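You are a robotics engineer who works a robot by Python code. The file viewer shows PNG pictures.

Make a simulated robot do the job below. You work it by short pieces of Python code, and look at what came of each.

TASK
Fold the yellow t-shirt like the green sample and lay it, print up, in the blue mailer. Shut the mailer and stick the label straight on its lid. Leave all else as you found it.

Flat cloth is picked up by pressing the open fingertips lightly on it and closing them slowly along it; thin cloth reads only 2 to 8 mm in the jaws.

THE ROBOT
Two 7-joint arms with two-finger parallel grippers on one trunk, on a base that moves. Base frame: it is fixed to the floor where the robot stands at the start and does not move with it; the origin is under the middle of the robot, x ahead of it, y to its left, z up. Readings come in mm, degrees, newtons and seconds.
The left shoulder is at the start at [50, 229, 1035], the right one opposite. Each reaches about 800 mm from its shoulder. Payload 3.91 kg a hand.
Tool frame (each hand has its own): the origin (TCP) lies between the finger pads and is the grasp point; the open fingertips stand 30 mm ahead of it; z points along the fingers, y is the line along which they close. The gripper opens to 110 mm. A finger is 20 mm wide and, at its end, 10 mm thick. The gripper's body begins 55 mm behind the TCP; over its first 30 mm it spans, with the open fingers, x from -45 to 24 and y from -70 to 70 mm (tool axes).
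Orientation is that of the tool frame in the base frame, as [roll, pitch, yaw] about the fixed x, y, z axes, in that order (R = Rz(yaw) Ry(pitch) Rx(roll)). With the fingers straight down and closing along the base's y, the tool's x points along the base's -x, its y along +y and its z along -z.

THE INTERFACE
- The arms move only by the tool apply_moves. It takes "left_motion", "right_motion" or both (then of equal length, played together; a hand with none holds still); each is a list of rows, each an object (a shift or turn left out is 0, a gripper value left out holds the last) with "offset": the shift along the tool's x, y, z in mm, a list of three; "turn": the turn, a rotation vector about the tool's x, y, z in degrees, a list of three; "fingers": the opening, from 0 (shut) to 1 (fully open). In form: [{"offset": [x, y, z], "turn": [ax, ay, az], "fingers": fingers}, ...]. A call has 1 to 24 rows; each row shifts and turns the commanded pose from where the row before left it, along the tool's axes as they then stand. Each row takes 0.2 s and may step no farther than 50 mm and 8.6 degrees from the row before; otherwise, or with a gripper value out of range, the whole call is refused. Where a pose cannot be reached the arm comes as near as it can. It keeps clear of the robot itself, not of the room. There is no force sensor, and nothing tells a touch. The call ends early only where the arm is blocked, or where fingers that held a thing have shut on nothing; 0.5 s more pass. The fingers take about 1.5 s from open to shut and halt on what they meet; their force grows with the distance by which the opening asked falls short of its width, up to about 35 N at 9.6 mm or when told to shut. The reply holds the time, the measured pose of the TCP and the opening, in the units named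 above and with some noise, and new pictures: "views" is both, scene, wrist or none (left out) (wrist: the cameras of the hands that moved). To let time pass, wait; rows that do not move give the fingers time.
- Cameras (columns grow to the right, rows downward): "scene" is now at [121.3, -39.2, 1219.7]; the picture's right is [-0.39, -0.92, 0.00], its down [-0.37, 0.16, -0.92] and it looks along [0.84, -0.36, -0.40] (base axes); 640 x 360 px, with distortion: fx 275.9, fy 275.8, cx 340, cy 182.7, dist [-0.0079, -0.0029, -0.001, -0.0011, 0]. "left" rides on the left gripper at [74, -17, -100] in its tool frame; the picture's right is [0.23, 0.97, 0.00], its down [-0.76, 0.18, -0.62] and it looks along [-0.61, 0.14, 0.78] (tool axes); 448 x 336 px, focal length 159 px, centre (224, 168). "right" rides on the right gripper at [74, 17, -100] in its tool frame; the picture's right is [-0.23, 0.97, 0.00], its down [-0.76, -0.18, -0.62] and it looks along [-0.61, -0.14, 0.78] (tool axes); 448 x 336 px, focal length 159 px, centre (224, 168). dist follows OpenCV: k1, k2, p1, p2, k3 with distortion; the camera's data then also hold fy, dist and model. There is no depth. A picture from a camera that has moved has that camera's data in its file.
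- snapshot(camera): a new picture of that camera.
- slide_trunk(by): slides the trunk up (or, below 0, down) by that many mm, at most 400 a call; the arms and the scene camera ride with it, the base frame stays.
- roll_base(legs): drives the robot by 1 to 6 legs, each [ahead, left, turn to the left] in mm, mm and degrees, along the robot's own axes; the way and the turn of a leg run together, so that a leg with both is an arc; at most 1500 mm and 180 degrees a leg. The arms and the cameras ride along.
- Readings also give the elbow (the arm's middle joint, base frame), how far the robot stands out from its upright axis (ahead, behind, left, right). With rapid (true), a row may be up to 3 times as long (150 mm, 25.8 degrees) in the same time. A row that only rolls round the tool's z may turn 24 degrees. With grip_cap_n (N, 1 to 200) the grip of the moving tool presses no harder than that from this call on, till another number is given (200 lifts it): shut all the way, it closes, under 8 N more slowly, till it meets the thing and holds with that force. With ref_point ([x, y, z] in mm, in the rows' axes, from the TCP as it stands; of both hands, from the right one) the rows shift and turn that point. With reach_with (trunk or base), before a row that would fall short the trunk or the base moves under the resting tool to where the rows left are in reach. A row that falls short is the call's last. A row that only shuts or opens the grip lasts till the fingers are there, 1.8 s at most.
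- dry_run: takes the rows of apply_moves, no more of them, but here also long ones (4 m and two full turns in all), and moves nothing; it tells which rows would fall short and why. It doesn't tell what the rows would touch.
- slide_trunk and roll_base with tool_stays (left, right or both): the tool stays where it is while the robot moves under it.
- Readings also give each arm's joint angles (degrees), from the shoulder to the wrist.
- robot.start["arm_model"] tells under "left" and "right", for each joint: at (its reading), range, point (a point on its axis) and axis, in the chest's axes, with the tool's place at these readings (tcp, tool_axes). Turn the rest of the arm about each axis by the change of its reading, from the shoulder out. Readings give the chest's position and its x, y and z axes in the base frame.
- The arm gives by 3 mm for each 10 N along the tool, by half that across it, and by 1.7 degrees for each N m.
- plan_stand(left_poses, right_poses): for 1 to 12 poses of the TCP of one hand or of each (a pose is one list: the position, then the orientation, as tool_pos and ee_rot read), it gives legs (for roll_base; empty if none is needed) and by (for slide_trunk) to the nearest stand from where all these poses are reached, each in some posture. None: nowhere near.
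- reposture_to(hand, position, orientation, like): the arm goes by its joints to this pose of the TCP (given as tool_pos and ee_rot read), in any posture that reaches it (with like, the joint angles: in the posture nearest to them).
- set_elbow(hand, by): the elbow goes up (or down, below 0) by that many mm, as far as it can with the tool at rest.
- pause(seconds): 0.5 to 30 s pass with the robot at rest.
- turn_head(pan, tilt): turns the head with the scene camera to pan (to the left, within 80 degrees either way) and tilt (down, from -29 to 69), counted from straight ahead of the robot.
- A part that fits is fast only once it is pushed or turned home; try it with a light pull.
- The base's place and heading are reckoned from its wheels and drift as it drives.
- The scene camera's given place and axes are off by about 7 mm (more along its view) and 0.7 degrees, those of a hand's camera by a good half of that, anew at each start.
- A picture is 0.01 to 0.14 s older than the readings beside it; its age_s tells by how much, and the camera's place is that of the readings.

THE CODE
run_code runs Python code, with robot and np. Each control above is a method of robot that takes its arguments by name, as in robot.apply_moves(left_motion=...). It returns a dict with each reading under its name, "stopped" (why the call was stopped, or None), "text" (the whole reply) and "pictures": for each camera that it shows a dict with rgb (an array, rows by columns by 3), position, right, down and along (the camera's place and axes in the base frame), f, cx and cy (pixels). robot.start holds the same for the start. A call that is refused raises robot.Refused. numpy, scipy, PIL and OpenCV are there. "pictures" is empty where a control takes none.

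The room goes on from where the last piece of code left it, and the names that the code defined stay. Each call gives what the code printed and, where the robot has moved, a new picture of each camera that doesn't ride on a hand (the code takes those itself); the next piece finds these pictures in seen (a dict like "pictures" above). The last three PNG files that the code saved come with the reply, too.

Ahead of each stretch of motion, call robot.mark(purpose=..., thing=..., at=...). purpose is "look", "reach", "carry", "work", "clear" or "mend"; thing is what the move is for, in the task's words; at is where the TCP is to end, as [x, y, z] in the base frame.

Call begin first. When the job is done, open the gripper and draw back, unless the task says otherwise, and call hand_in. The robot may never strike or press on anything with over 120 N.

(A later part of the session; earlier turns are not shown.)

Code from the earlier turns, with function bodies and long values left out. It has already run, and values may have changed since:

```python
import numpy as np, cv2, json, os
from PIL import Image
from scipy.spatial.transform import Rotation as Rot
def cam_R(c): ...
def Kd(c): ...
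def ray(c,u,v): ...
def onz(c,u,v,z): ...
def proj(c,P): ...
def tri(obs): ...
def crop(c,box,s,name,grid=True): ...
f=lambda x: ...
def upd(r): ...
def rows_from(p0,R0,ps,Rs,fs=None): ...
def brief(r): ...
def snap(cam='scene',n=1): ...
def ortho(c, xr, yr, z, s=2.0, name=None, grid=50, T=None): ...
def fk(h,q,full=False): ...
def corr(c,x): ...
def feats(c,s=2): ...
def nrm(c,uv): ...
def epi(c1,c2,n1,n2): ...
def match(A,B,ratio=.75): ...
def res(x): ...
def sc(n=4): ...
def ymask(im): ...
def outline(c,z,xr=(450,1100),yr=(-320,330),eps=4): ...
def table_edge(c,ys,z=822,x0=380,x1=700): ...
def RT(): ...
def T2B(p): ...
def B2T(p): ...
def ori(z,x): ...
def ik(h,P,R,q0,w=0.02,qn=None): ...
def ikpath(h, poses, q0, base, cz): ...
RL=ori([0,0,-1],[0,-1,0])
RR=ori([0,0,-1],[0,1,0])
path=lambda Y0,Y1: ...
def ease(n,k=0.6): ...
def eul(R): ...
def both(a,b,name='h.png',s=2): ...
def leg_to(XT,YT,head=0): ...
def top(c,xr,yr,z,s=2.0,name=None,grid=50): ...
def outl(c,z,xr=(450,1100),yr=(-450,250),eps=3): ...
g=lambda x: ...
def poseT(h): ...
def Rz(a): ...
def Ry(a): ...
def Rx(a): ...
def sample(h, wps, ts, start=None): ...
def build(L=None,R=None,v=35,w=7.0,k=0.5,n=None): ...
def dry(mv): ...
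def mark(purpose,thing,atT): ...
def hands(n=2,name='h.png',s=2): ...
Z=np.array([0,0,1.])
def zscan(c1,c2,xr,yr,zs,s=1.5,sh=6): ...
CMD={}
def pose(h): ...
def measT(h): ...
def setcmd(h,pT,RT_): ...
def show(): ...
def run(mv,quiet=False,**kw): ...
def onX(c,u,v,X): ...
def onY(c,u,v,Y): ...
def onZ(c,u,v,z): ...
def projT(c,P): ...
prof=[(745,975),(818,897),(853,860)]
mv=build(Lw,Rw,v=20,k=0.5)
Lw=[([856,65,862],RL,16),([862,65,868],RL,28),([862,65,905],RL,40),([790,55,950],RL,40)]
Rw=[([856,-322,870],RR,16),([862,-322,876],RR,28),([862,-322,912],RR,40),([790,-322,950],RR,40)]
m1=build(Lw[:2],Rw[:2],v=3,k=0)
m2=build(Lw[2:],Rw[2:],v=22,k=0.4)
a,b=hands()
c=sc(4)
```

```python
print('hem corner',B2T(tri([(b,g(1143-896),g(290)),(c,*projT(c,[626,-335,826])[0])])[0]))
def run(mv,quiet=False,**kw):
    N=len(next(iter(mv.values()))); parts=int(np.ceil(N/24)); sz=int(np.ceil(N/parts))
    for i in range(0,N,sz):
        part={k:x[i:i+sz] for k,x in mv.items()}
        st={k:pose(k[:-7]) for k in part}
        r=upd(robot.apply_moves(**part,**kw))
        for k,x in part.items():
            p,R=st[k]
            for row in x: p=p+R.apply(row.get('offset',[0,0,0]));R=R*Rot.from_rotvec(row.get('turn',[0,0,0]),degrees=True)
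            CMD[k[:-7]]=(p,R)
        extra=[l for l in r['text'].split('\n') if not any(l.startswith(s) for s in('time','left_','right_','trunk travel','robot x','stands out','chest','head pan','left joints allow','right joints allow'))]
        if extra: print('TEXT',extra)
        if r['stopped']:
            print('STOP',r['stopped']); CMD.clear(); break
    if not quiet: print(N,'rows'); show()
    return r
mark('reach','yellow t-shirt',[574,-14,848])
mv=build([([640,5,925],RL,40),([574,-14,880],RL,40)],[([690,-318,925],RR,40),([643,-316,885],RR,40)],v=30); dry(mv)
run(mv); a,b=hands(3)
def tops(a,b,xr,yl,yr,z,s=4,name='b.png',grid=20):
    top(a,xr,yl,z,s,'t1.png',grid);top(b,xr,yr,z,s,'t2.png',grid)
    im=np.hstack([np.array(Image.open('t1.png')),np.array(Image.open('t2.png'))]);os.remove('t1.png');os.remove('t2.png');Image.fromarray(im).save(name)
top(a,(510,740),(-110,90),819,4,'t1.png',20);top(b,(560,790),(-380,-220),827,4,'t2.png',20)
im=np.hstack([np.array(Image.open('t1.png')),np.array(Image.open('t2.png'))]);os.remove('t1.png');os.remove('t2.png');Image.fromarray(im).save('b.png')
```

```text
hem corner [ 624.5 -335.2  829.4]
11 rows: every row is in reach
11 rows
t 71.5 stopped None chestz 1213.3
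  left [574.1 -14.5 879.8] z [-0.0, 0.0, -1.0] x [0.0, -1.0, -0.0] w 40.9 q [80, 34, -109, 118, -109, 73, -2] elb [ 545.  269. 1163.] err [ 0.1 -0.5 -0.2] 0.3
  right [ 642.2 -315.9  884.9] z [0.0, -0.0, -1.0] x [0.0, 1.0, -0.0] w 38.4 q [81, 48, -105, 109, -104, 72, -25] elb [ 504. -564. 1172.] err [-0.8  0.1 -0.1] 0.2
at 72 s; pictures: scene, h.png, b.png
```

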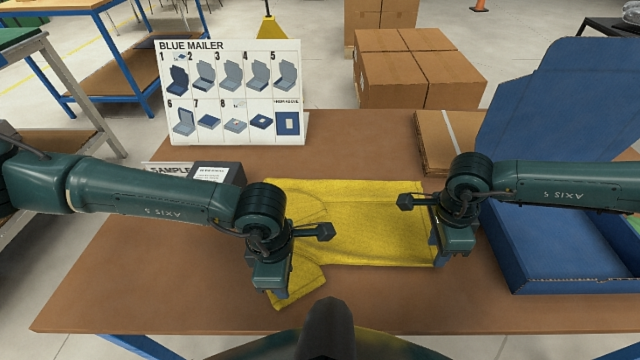

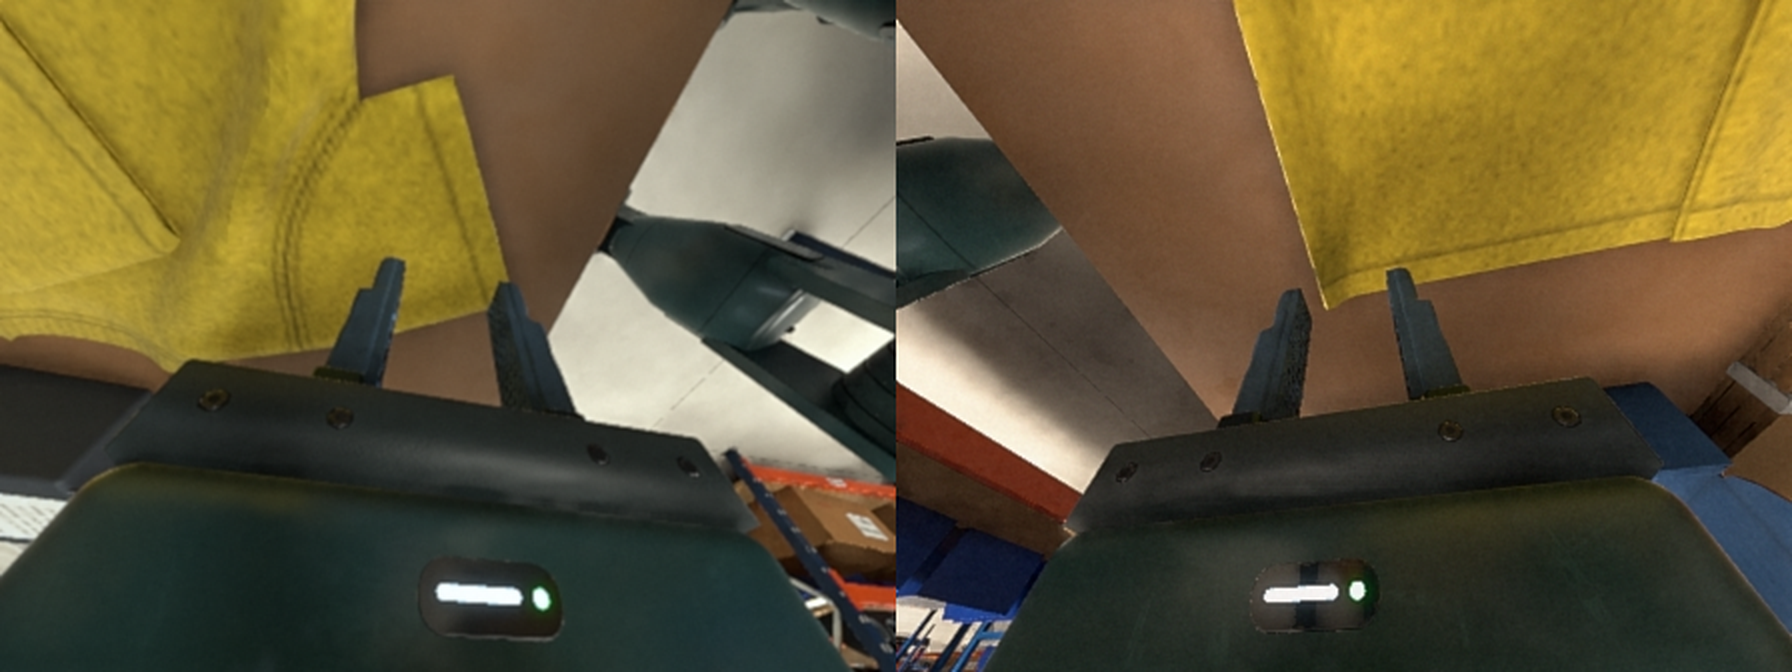

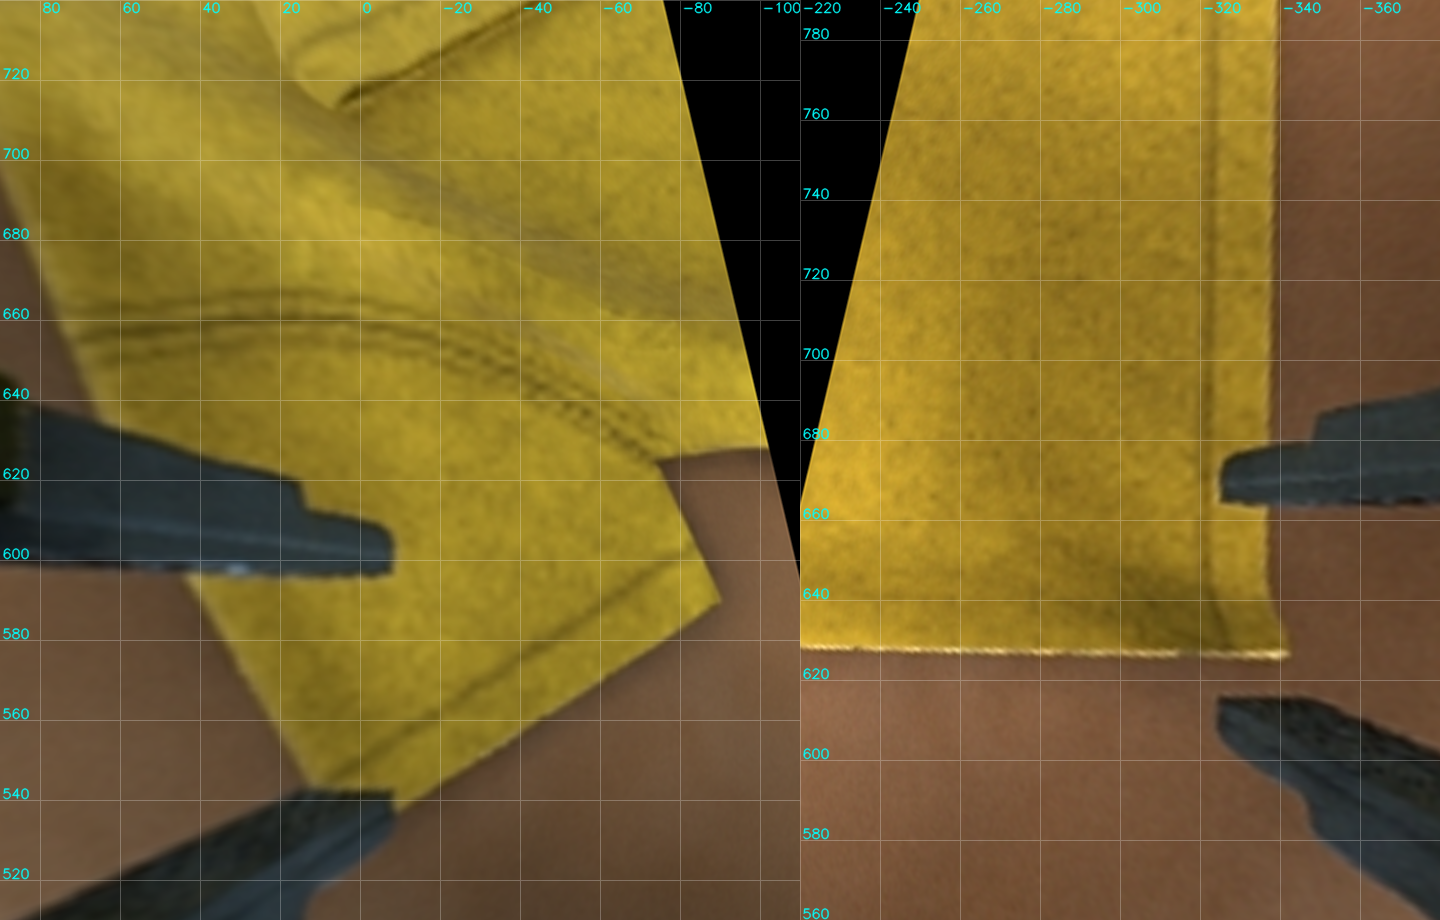

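```python
mv=build([([575,-10,858],RL),([575,-10,845.5],RL)],[([641.5,-316,865],RR),([641.5,-316,853],RR)],v=7,k=0.5)
run(mv); a,b=hands(2)
```

```text
7 rows
t 73.5 stopped None chestz 1213.3
  left [575.2 -10.4 848.9] z [-0.0, 0.0, -1.0] x [-0.0, -1.0, -0.0] w 39.8 q [77, 34, -110, 115, -112, 71, -3] elb [ 542.  267. 1147.] err [ 0.2 -0.4  3.4] 0.3
  right [ 641.9 -315.9  855.5] z [0.01, -0.0, -1.0] x [0.01, 1.0, -0.0] w 38.4 q [77, 46, -106, 107, -107, 69, -25] elb [ 506. -559. 1158.] err [0.4 0.1 2.5] 0.5
at 74 s; pictures: scene, h.png
```

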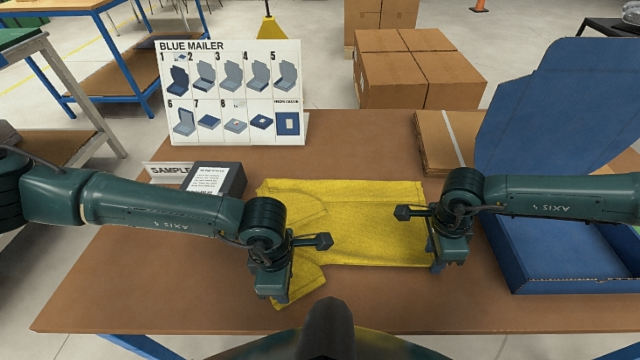

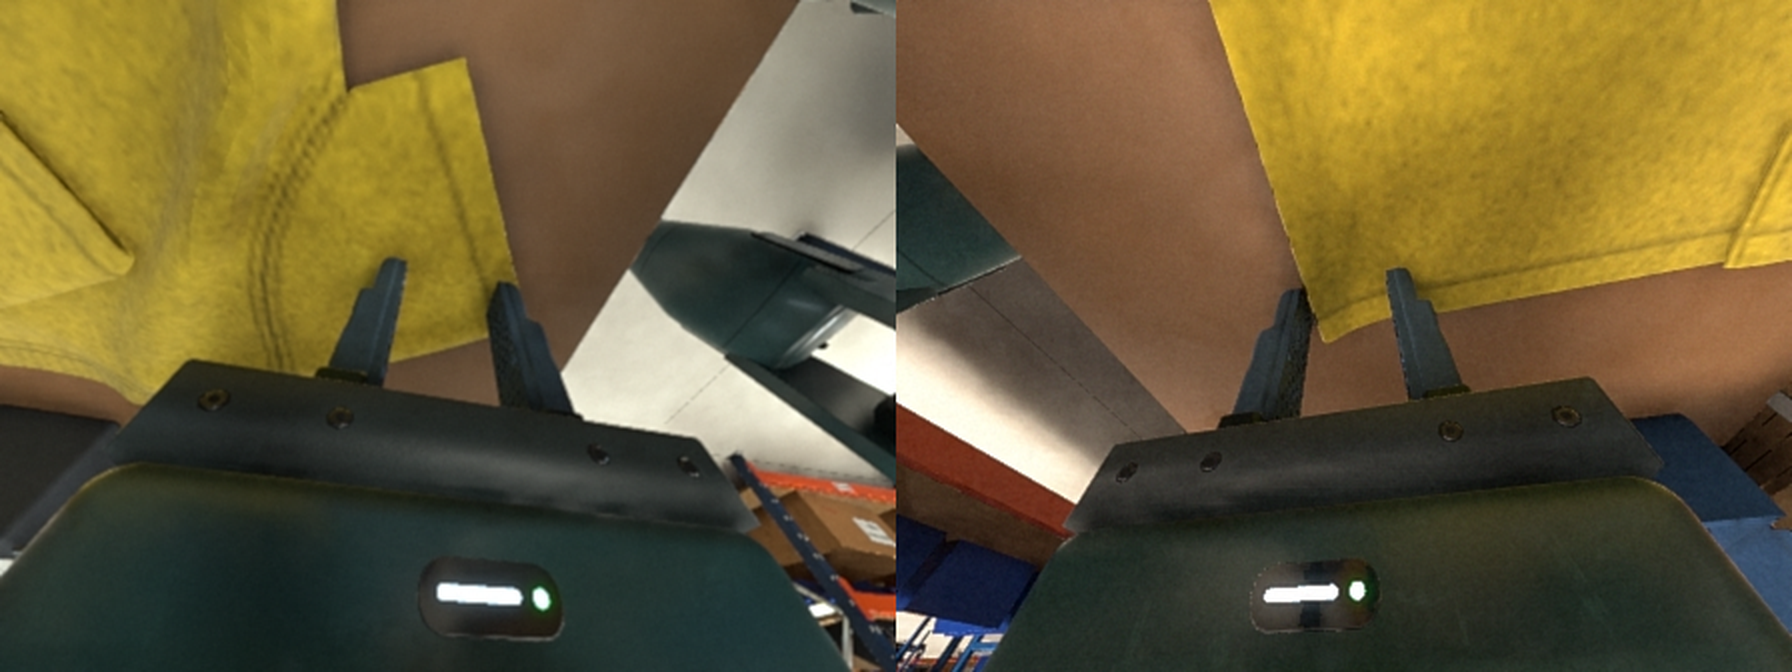

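```python
mark('work','yellow t-shirt',[592,-10,848])
mv=build([([592,-10,846],RL,0)],[([658,-316,853],RR,0)],v=5,k=0,n=9)
for k in mv: mv[k].append({'fingers':0.0})
run(mv); a,b=hands(2); c=sc(3); top(c,(480,950),(-450,200),826,2.4,'a.png');
```

```text
10 rows
t 75.8 stopped None chestz 1213.2
  left [591.5 -10.5 848.7] z [-0.01, 0.0, -1.0] x [-0.0, -1.0, 0.0] w 2.3 q [77, 34, -110, 112, -110, 70, -7] elb [ 544.  265. 1148.] err [-0.5 -0.5  2.7] 0.4
  right [ 657.  -315.   856.1] z [0.01, -0.0, -1.0] x [0.0, 1.0, -0.0] w 5.1 q [77, 45, -105, 103, -106, 69, -27] elb [ 511. -553. 1157.] err [-1.   1.   3.1] 0.5
at 76 s; pictures: scene, h.png, a.png
```

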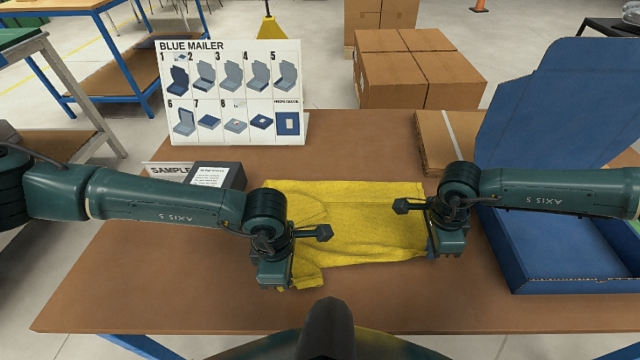

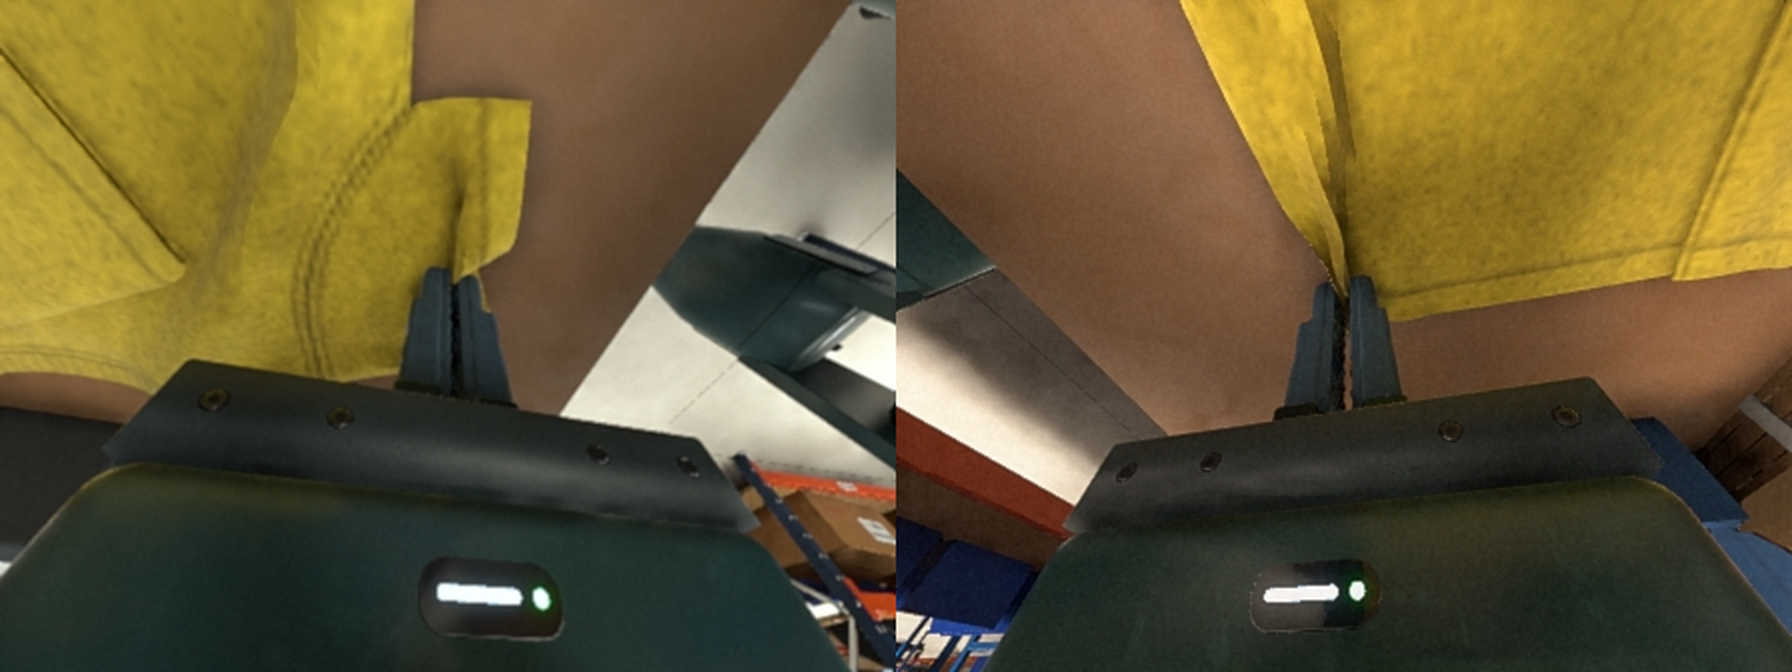

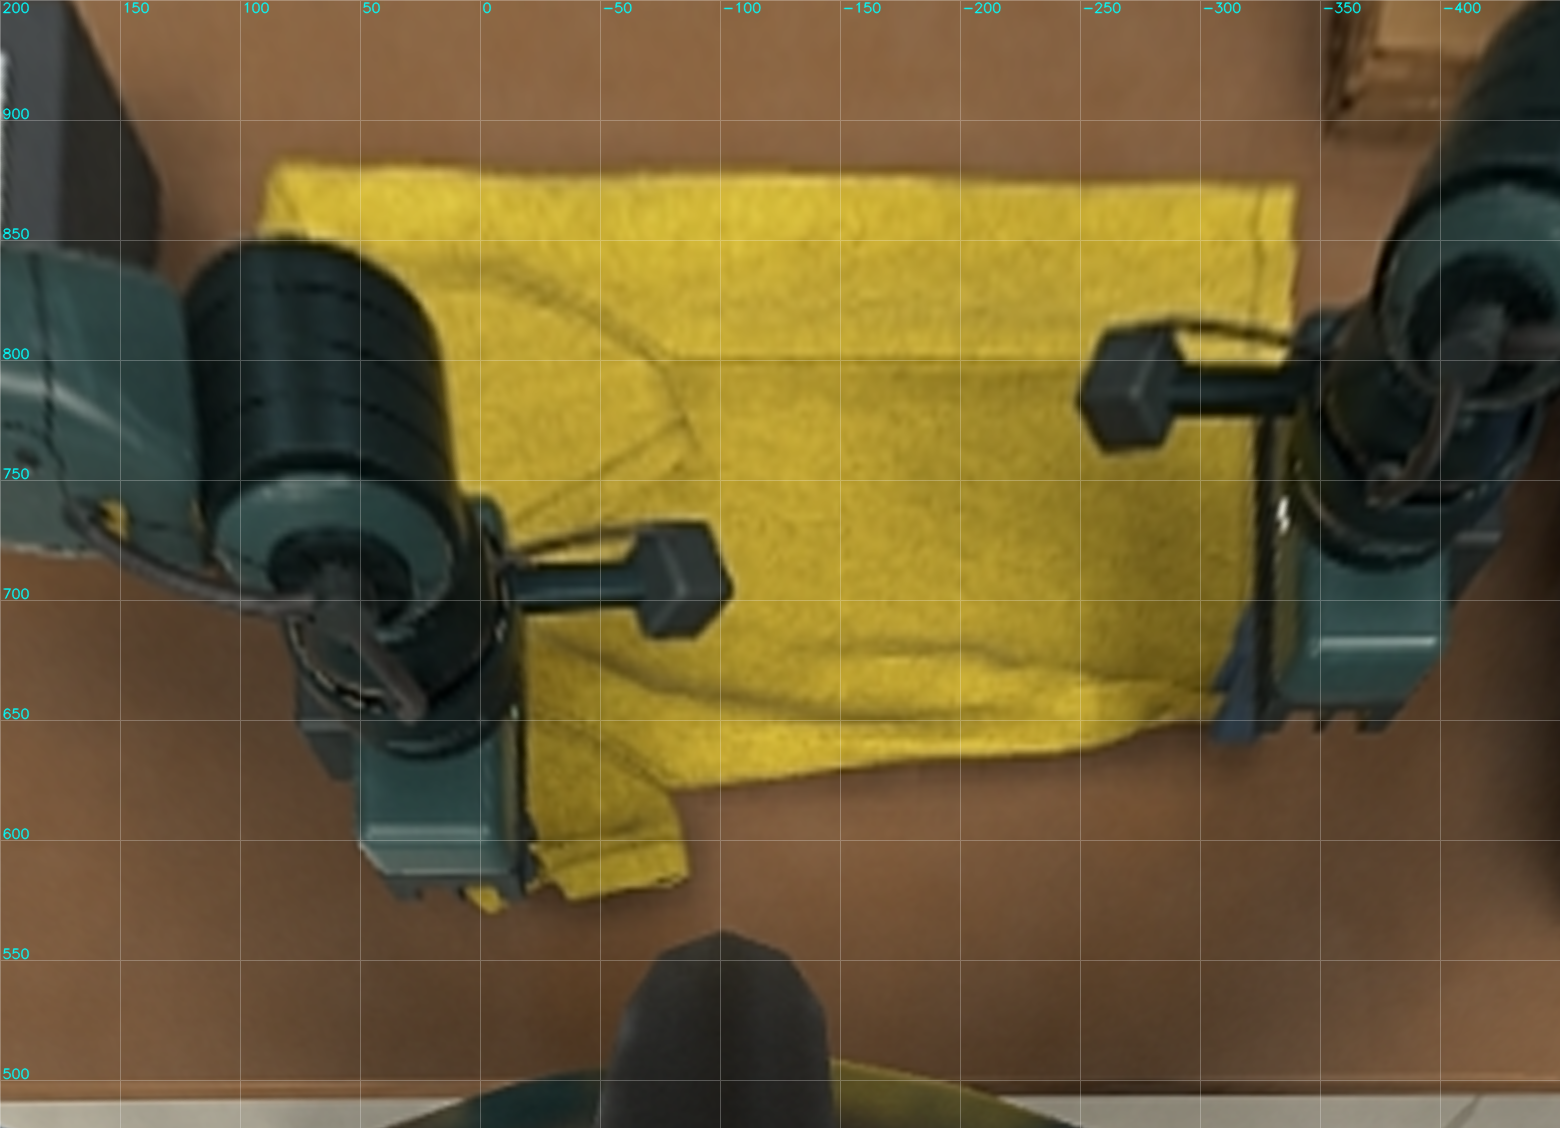

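```python
def tipW(X,Y,z,R,w=None):
    return (np.array([X,Y,z],float)-30*R.apply([0,0,1]),R,w)
Lw=[];Rw=[]
for th in (15,45,75,105,130,150):
    t=np.radians(th)
    Lw.append(tipW(697-(105-5*th/180)*np.cos(t),-10,819+108*np.sin(t)+8*th/180,RL))
    Rw.append(tipW(697-(39-3*th/180)*np.cos(t),-317,826+50*np.sin(t)+8*th/180,Ry(25*min(1,th/140))*RR))
print(Rw[-1][1].apply([0,0,1]))
mv=build(Lw,Rw,v=16,w=4,k=0.4); dry(mv)
run(mv); a,b=hands(2); c=sc(3); top(c,(480,950),(-450,200),830,2.4,'a.png');
```

```text
[-0.4  0.  -0.9]
22 rows: every row is in reach
22 rows
t 80.8 stopped None chestz 1215.9
  left [785.4  -9.3 909.4] z [-0.0, 0.0, -1.0] x [-0.0, -1.0, -0.0] w 2.3 q [83, 20, -100, 68, -92, 76, -41] elb [ 579.  195. 1175.] err [ 1.1  0.7 -0.3] 0.2
  right [ 740.8 -316.2  885.3] z [-0.42, 0.0, -0.91] x [0.0, 1.0, 0.0] w 4.6 q [78, 24, -100, 55, -78, 93, -59] elb [ 569. -453. 1152.] err [-0.4  0.8  0.4] 0.3
at 81 s; pictures: scene, h.png, a.png
```

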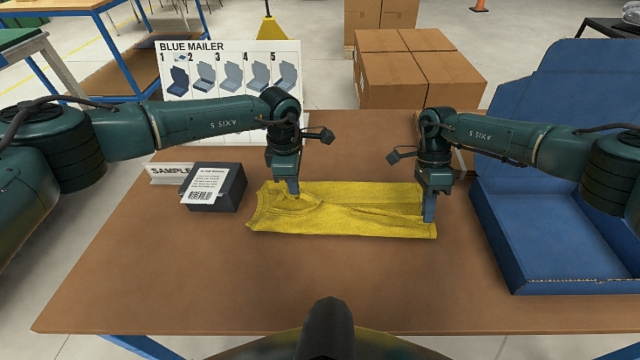

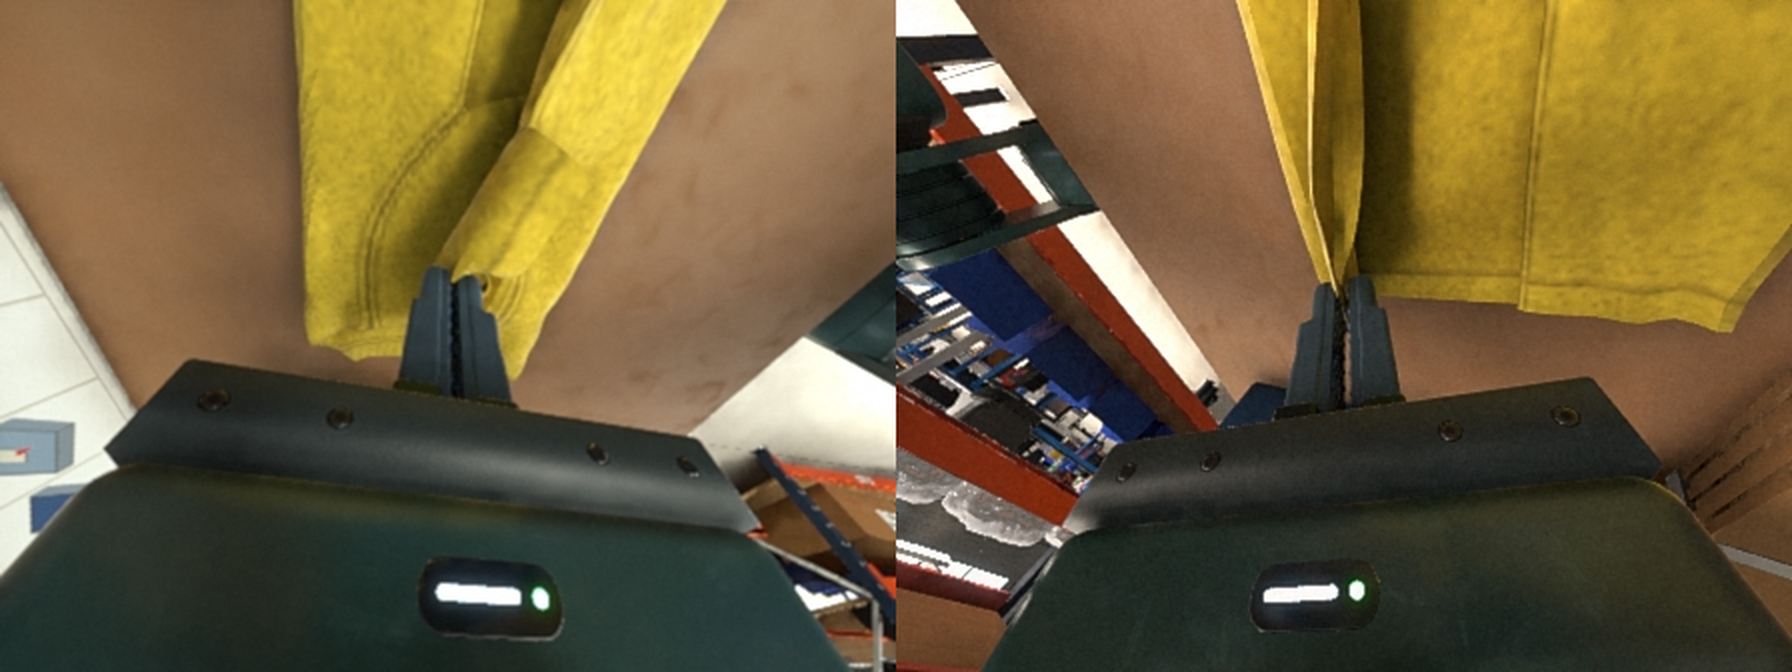

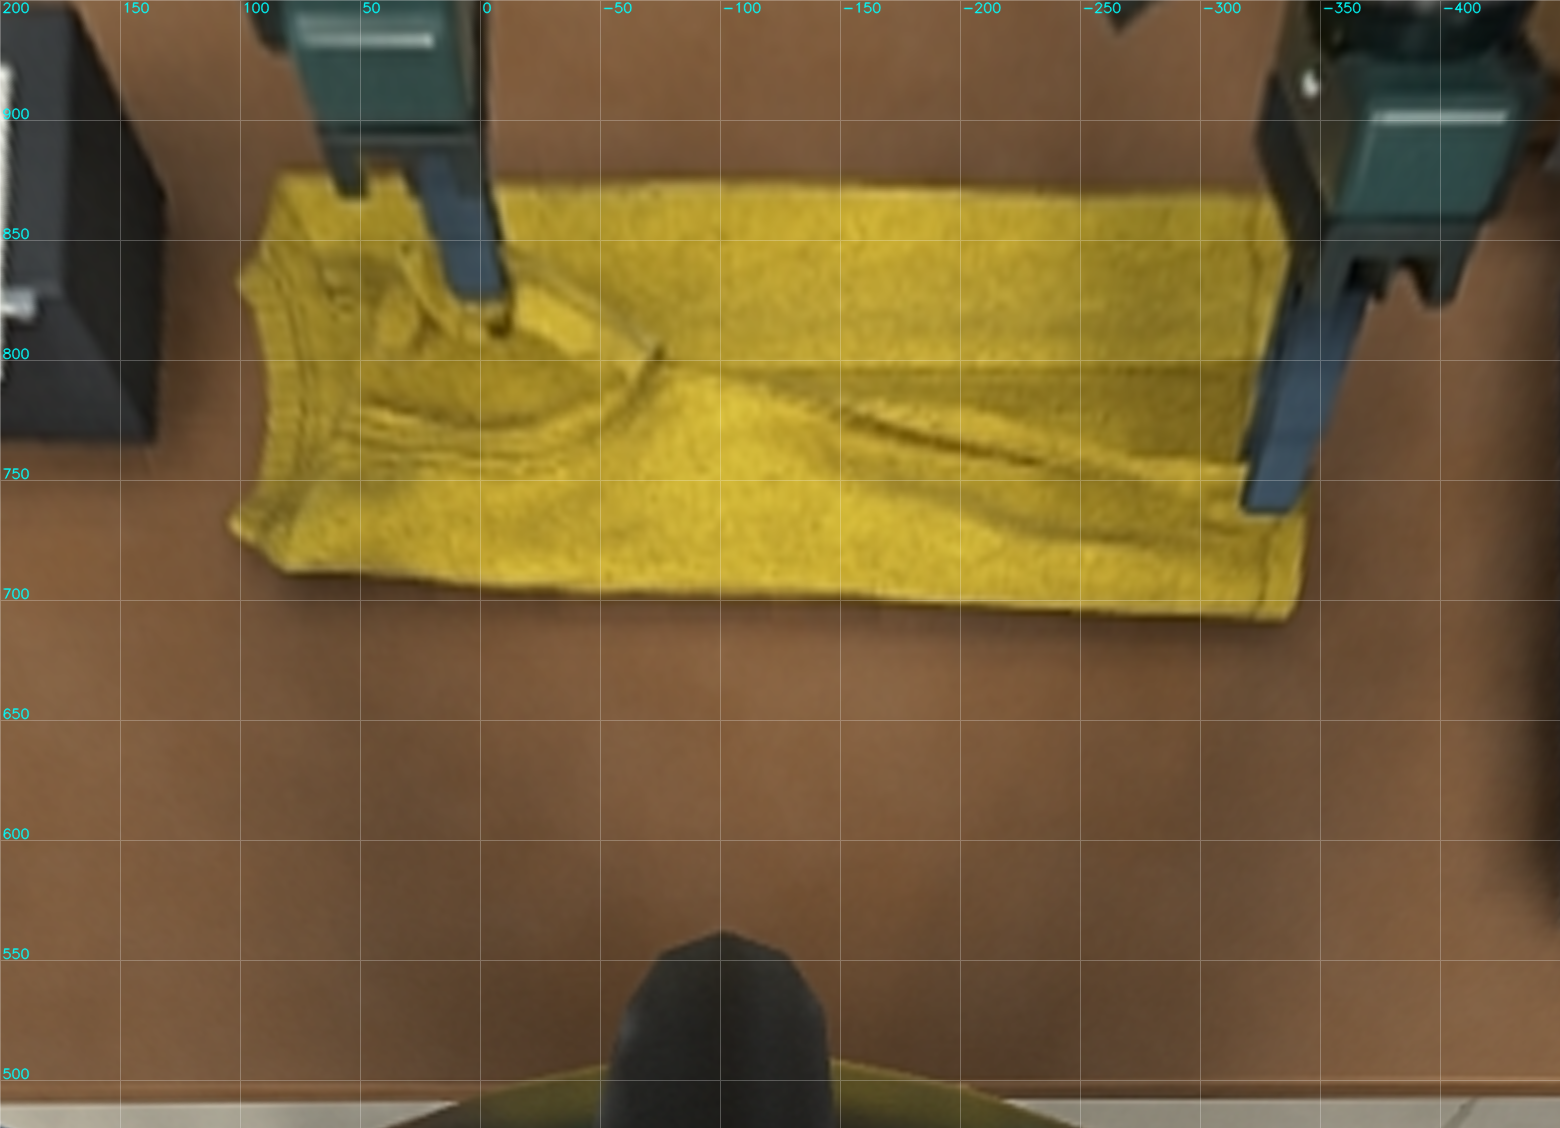

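```python
R25=Ry(25)*RR
m1=build([tipW(795,-10,849,RL)],[tipW(731,-317,844,R25)],v=8,k=0.4); run(m1,quiet=True)
mark('clear','yellow t-shirt',[835,-10,930])
m2=build([tipW(803,-10,847,RL,18),tipW(820,-10,846,RL,32),tipW(842,-10,850,RL,40)],[tipW(738,-317,846,R25,18),tipW(748,-317,851,R25,30),tipW(760,-317,858,R25,40)],v=6,k=0); run(m2,quiet=True)
m3=build([tipW(845,-8,880,RL,45),tipW(830,20,935,RL,50)],[tipW(765,-320,885,Ry(18)*RR,45),tipW(765,-330,935,RR,50)],v=20,k=0.4); run(m3)
a,b=hands(2); c=sc(4); top(c,(620,950),(-400,150),830,3,'a.png');
```

```text
6 rows
t 86.2 stopped None chestz 1215.9
  left [831.1  20.  965.6] z [-0.0, 0.0, -1.0] x [-0.0, -1.0, -0.0] w 50.1 q [87, 18, -97, 56, -88, 82, -52] elb [ 584.  185. 1198.] err [ 1.1 -0.   0.6] 0.3
  right [ 764.3 -329.6  966.3] z [0.0, -0.0, -1.0] x [0.0, 1.0, -0.0] w 51.3 q [89, 38, -99, 83, -90, 80, -45] elb [ 541. -523. 1207.] err [-0.7  0.4  1.3] 0.2
at 86 s; pictures: scene, h.png, a.png
```

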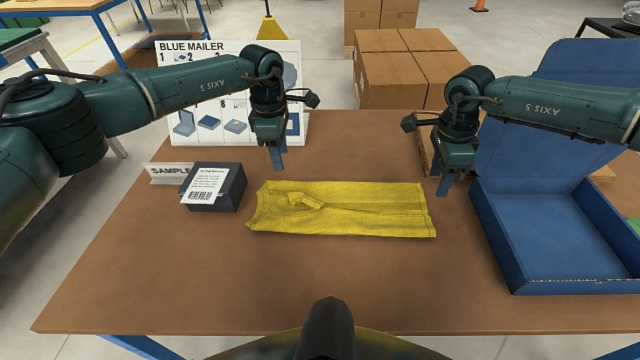

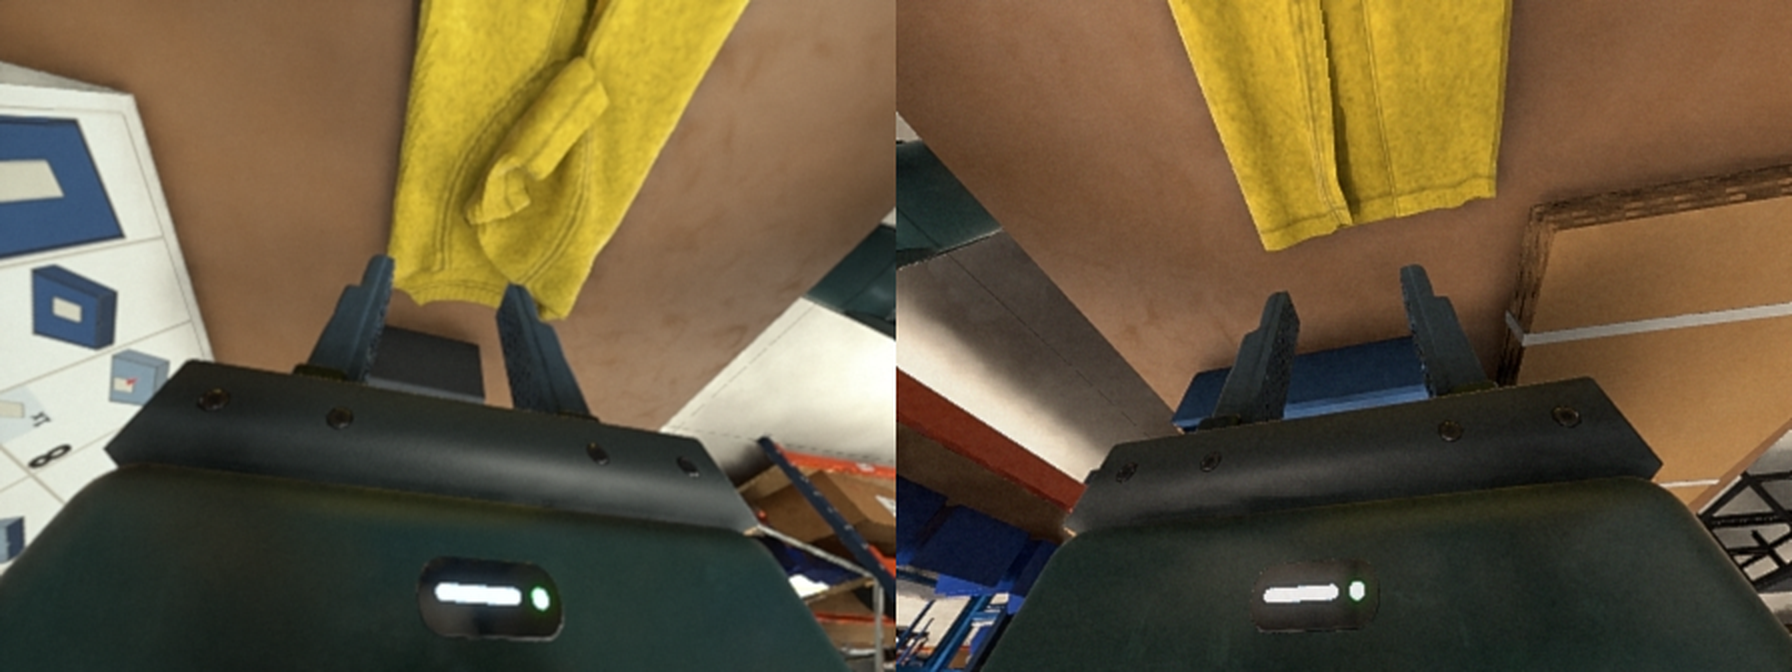

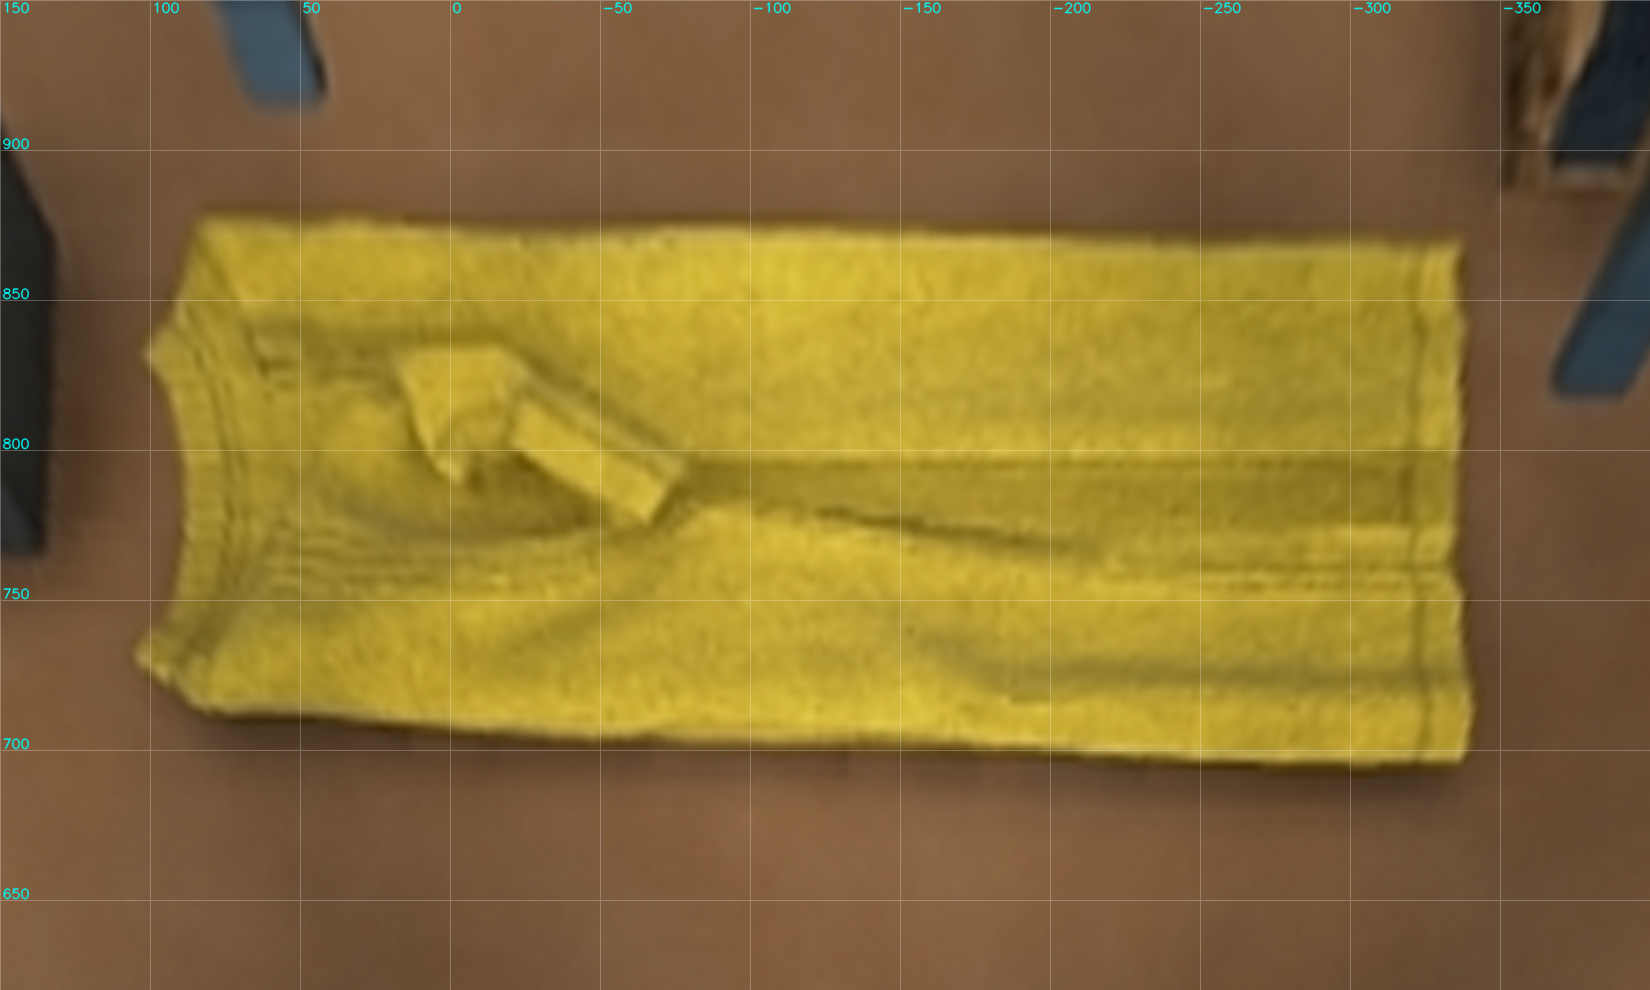

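```python
crop(a,(180,0,340,170),6,'b.png'); crop(c,(240,170,360,245),12,'a.png')
for nm,P,uv in (('tip',(788,-4),(523,208)),('corner',(776,-67),(608,105)),('fold a',(833,17),(468,218)),('fold b',(797,-78),(582,58)),('collar',(731,105),(562,320)),('far sh',(877,83),(388,280))):
    t=tri([(a,g(uv[0]),g(uv[1])),(c,*projT(c,[*P,830])[0])]); print(nm,B2T(t[0]),t[1])
```

```text
tip [781.8  -2.  838.5] [3.8, 3.8]
corner [759.8 -66.1 849.7] [3.0, 3.0]
fold a [818.1  13.5 846.7] [1.0, 1.0]
fold b [782.2 -78.8 847.4] [0.7, 0.7]
collar [716.   89.4 845.7] [8.2, 8.2]
far sh [866.7  78.6 840.1] [0.5, 0.5]
at 86 s; pictures: b.png, a.png
```

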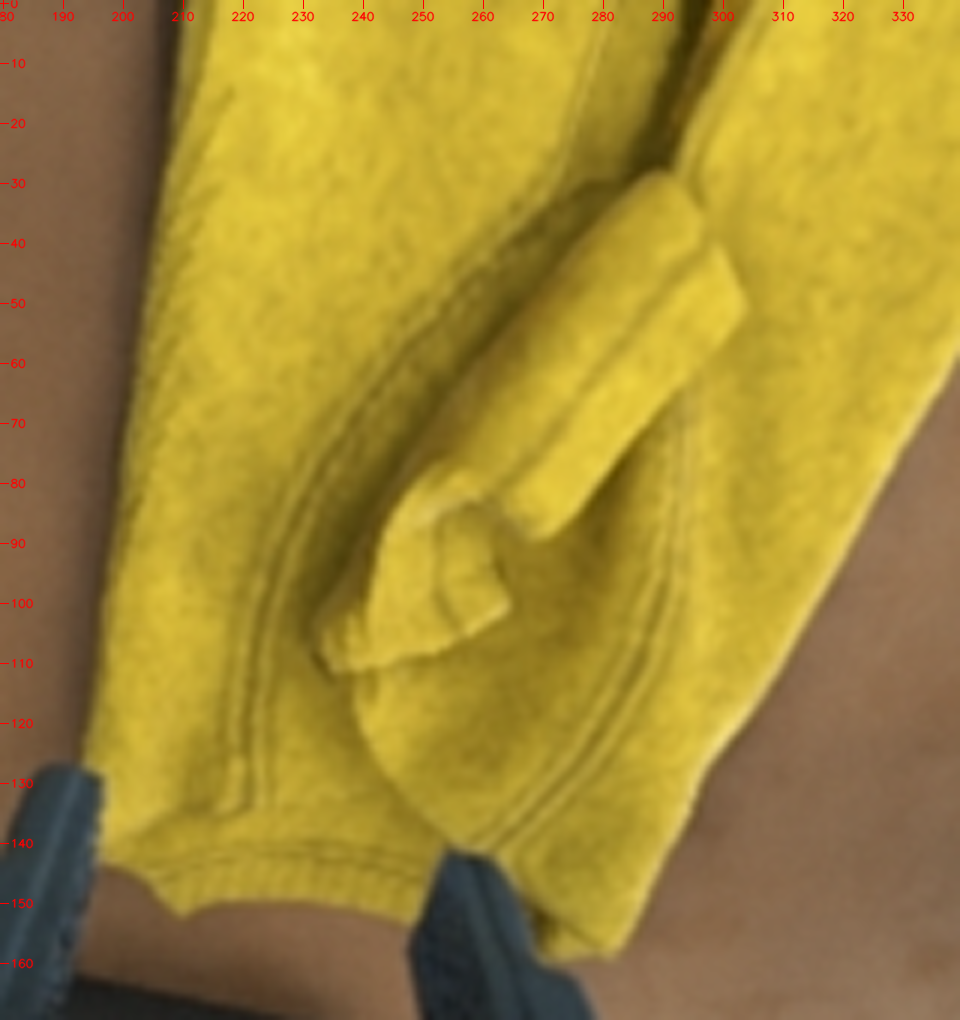

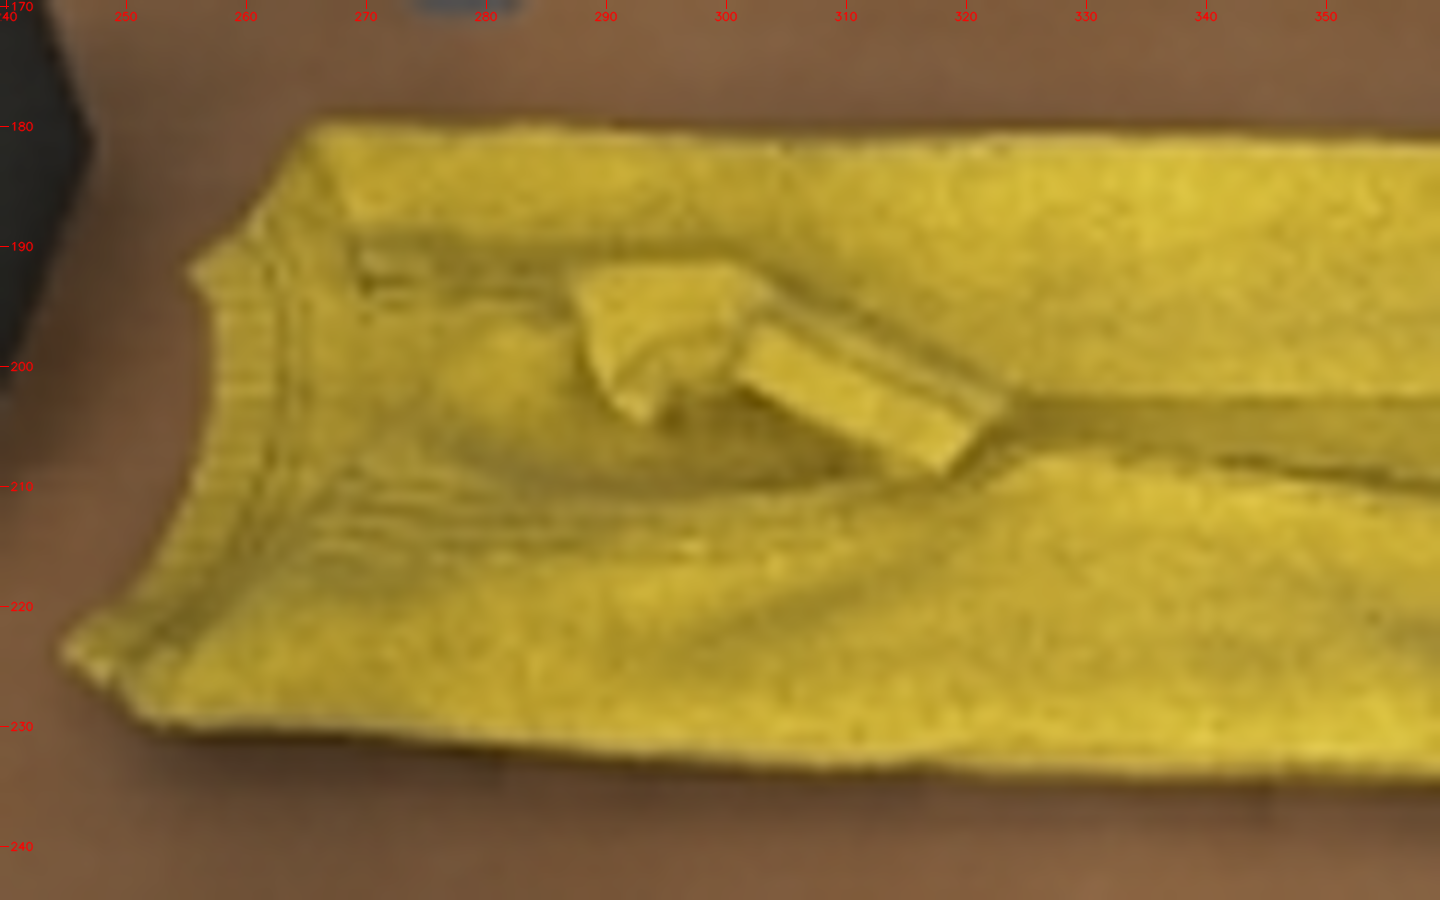

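```python
d=np.array([0.93,-0.37,0]); Rs_=ori([0,0,-1],d)
P0=np.array([750,-24,0.])
mark('work','yellow t-shirt (sleeve cuff)',P0+d*98+862*Z)
mv=build([(P0+np.array([10,8,905]),Rs_,36),(P0+863*Z,Rs_,36)],None,v=22,w=7,k=0.4); dry(mv)
run(mv); a=snap('left',2); c=sc(2)
crop(a,(0,0,448,336),3,'h.png',grid=False)
```

```text
15 rows: every row is in reach
15 rows
t 89.6 stopped None chestz 1216.4
  left [750.  -24.3 862.7] z [-0.0, 0.0, -1.0] x [0.93, -0.37, -0.0] w 35.2 q [78, 20, -103, 73, -96, 71, 34] elb [ 574.  198. 1153.] err [ 0.  -0.3 -0.3] 0.2
  right [ 764.3 -329.4  966. ] z [0.0, -0.0, -1.0] x [0.0, 1.0, -0.0] w 51.3 q [89, 38, -99, 83, -90, 80, -45] elb [ 541. -523. 1207.] err [-0.7  0.6  1. ] 0.2
at 90 s; pictures: scene, h.png
```

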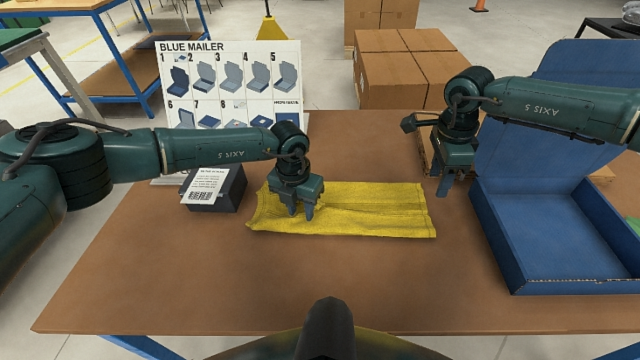

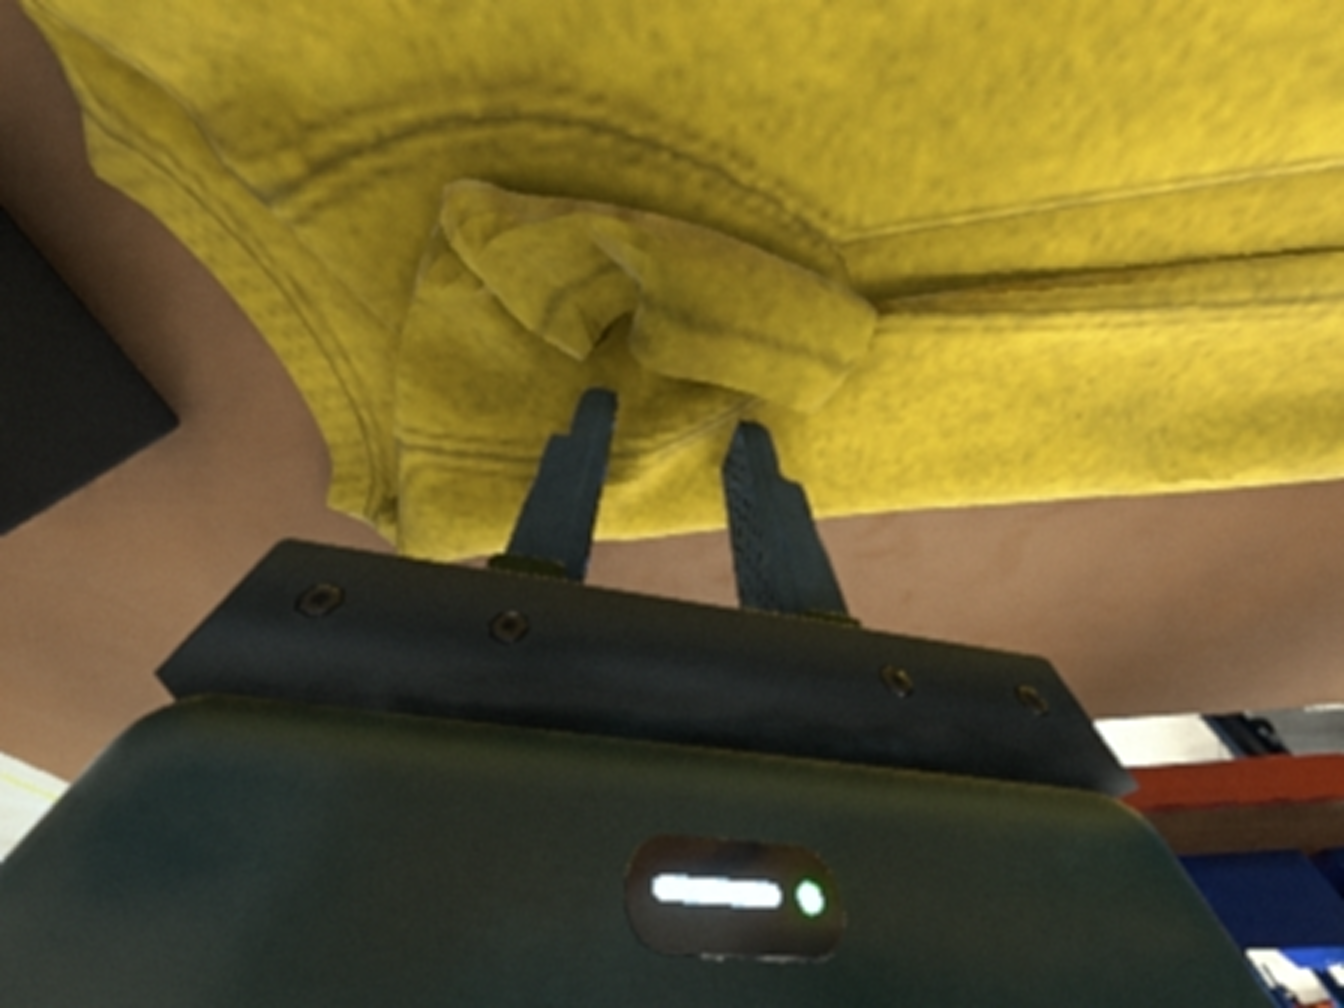

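```python
d2=np.array([0.96,-0.28,0])
mv=build([(P0+d2*15+860*Z,Rs_),(P0+d2*55+860*Z,Rs_),(P0+d2*88+861*Z,Rs_),(P0+d2*96+885*Z,Rs_),(P0+d2*90+np.array([0,-25,925]),Rs_)],None,v=10,k=0.3)
run(mv); a=snap('left',2); c=sc(3)
crop(a,(0,0,448,336),3,'h.png',grid=False); top(c,(620,950),(-400,150),830,3,'a.png');
```

```text
19 rows
t 94.1 stopped None chestz 1216.4
  left [836.5 -74.2 924.9] z [0.0, 0.0, -1.0] x [0.93, -0.37, 0.0] w 35.2 q [82, 0, -98, 36, -89, 79, 16] elb [ 590.   88. 1171.] err [ 0.1 -0.  -0.1] 0.2
  right [ 764.2 -329.4  966. ] z [0.0, -0.0, -1.0] x [0.0, 1.0, -0.0] w 51.3 q [89, 38, -99, 83, -90, 80, -45] elb [ 541. -523. 1207.] err [-0.8  0.6  1. ] 0.2
at 94 s; pictures: scene, h.png, a.png
```

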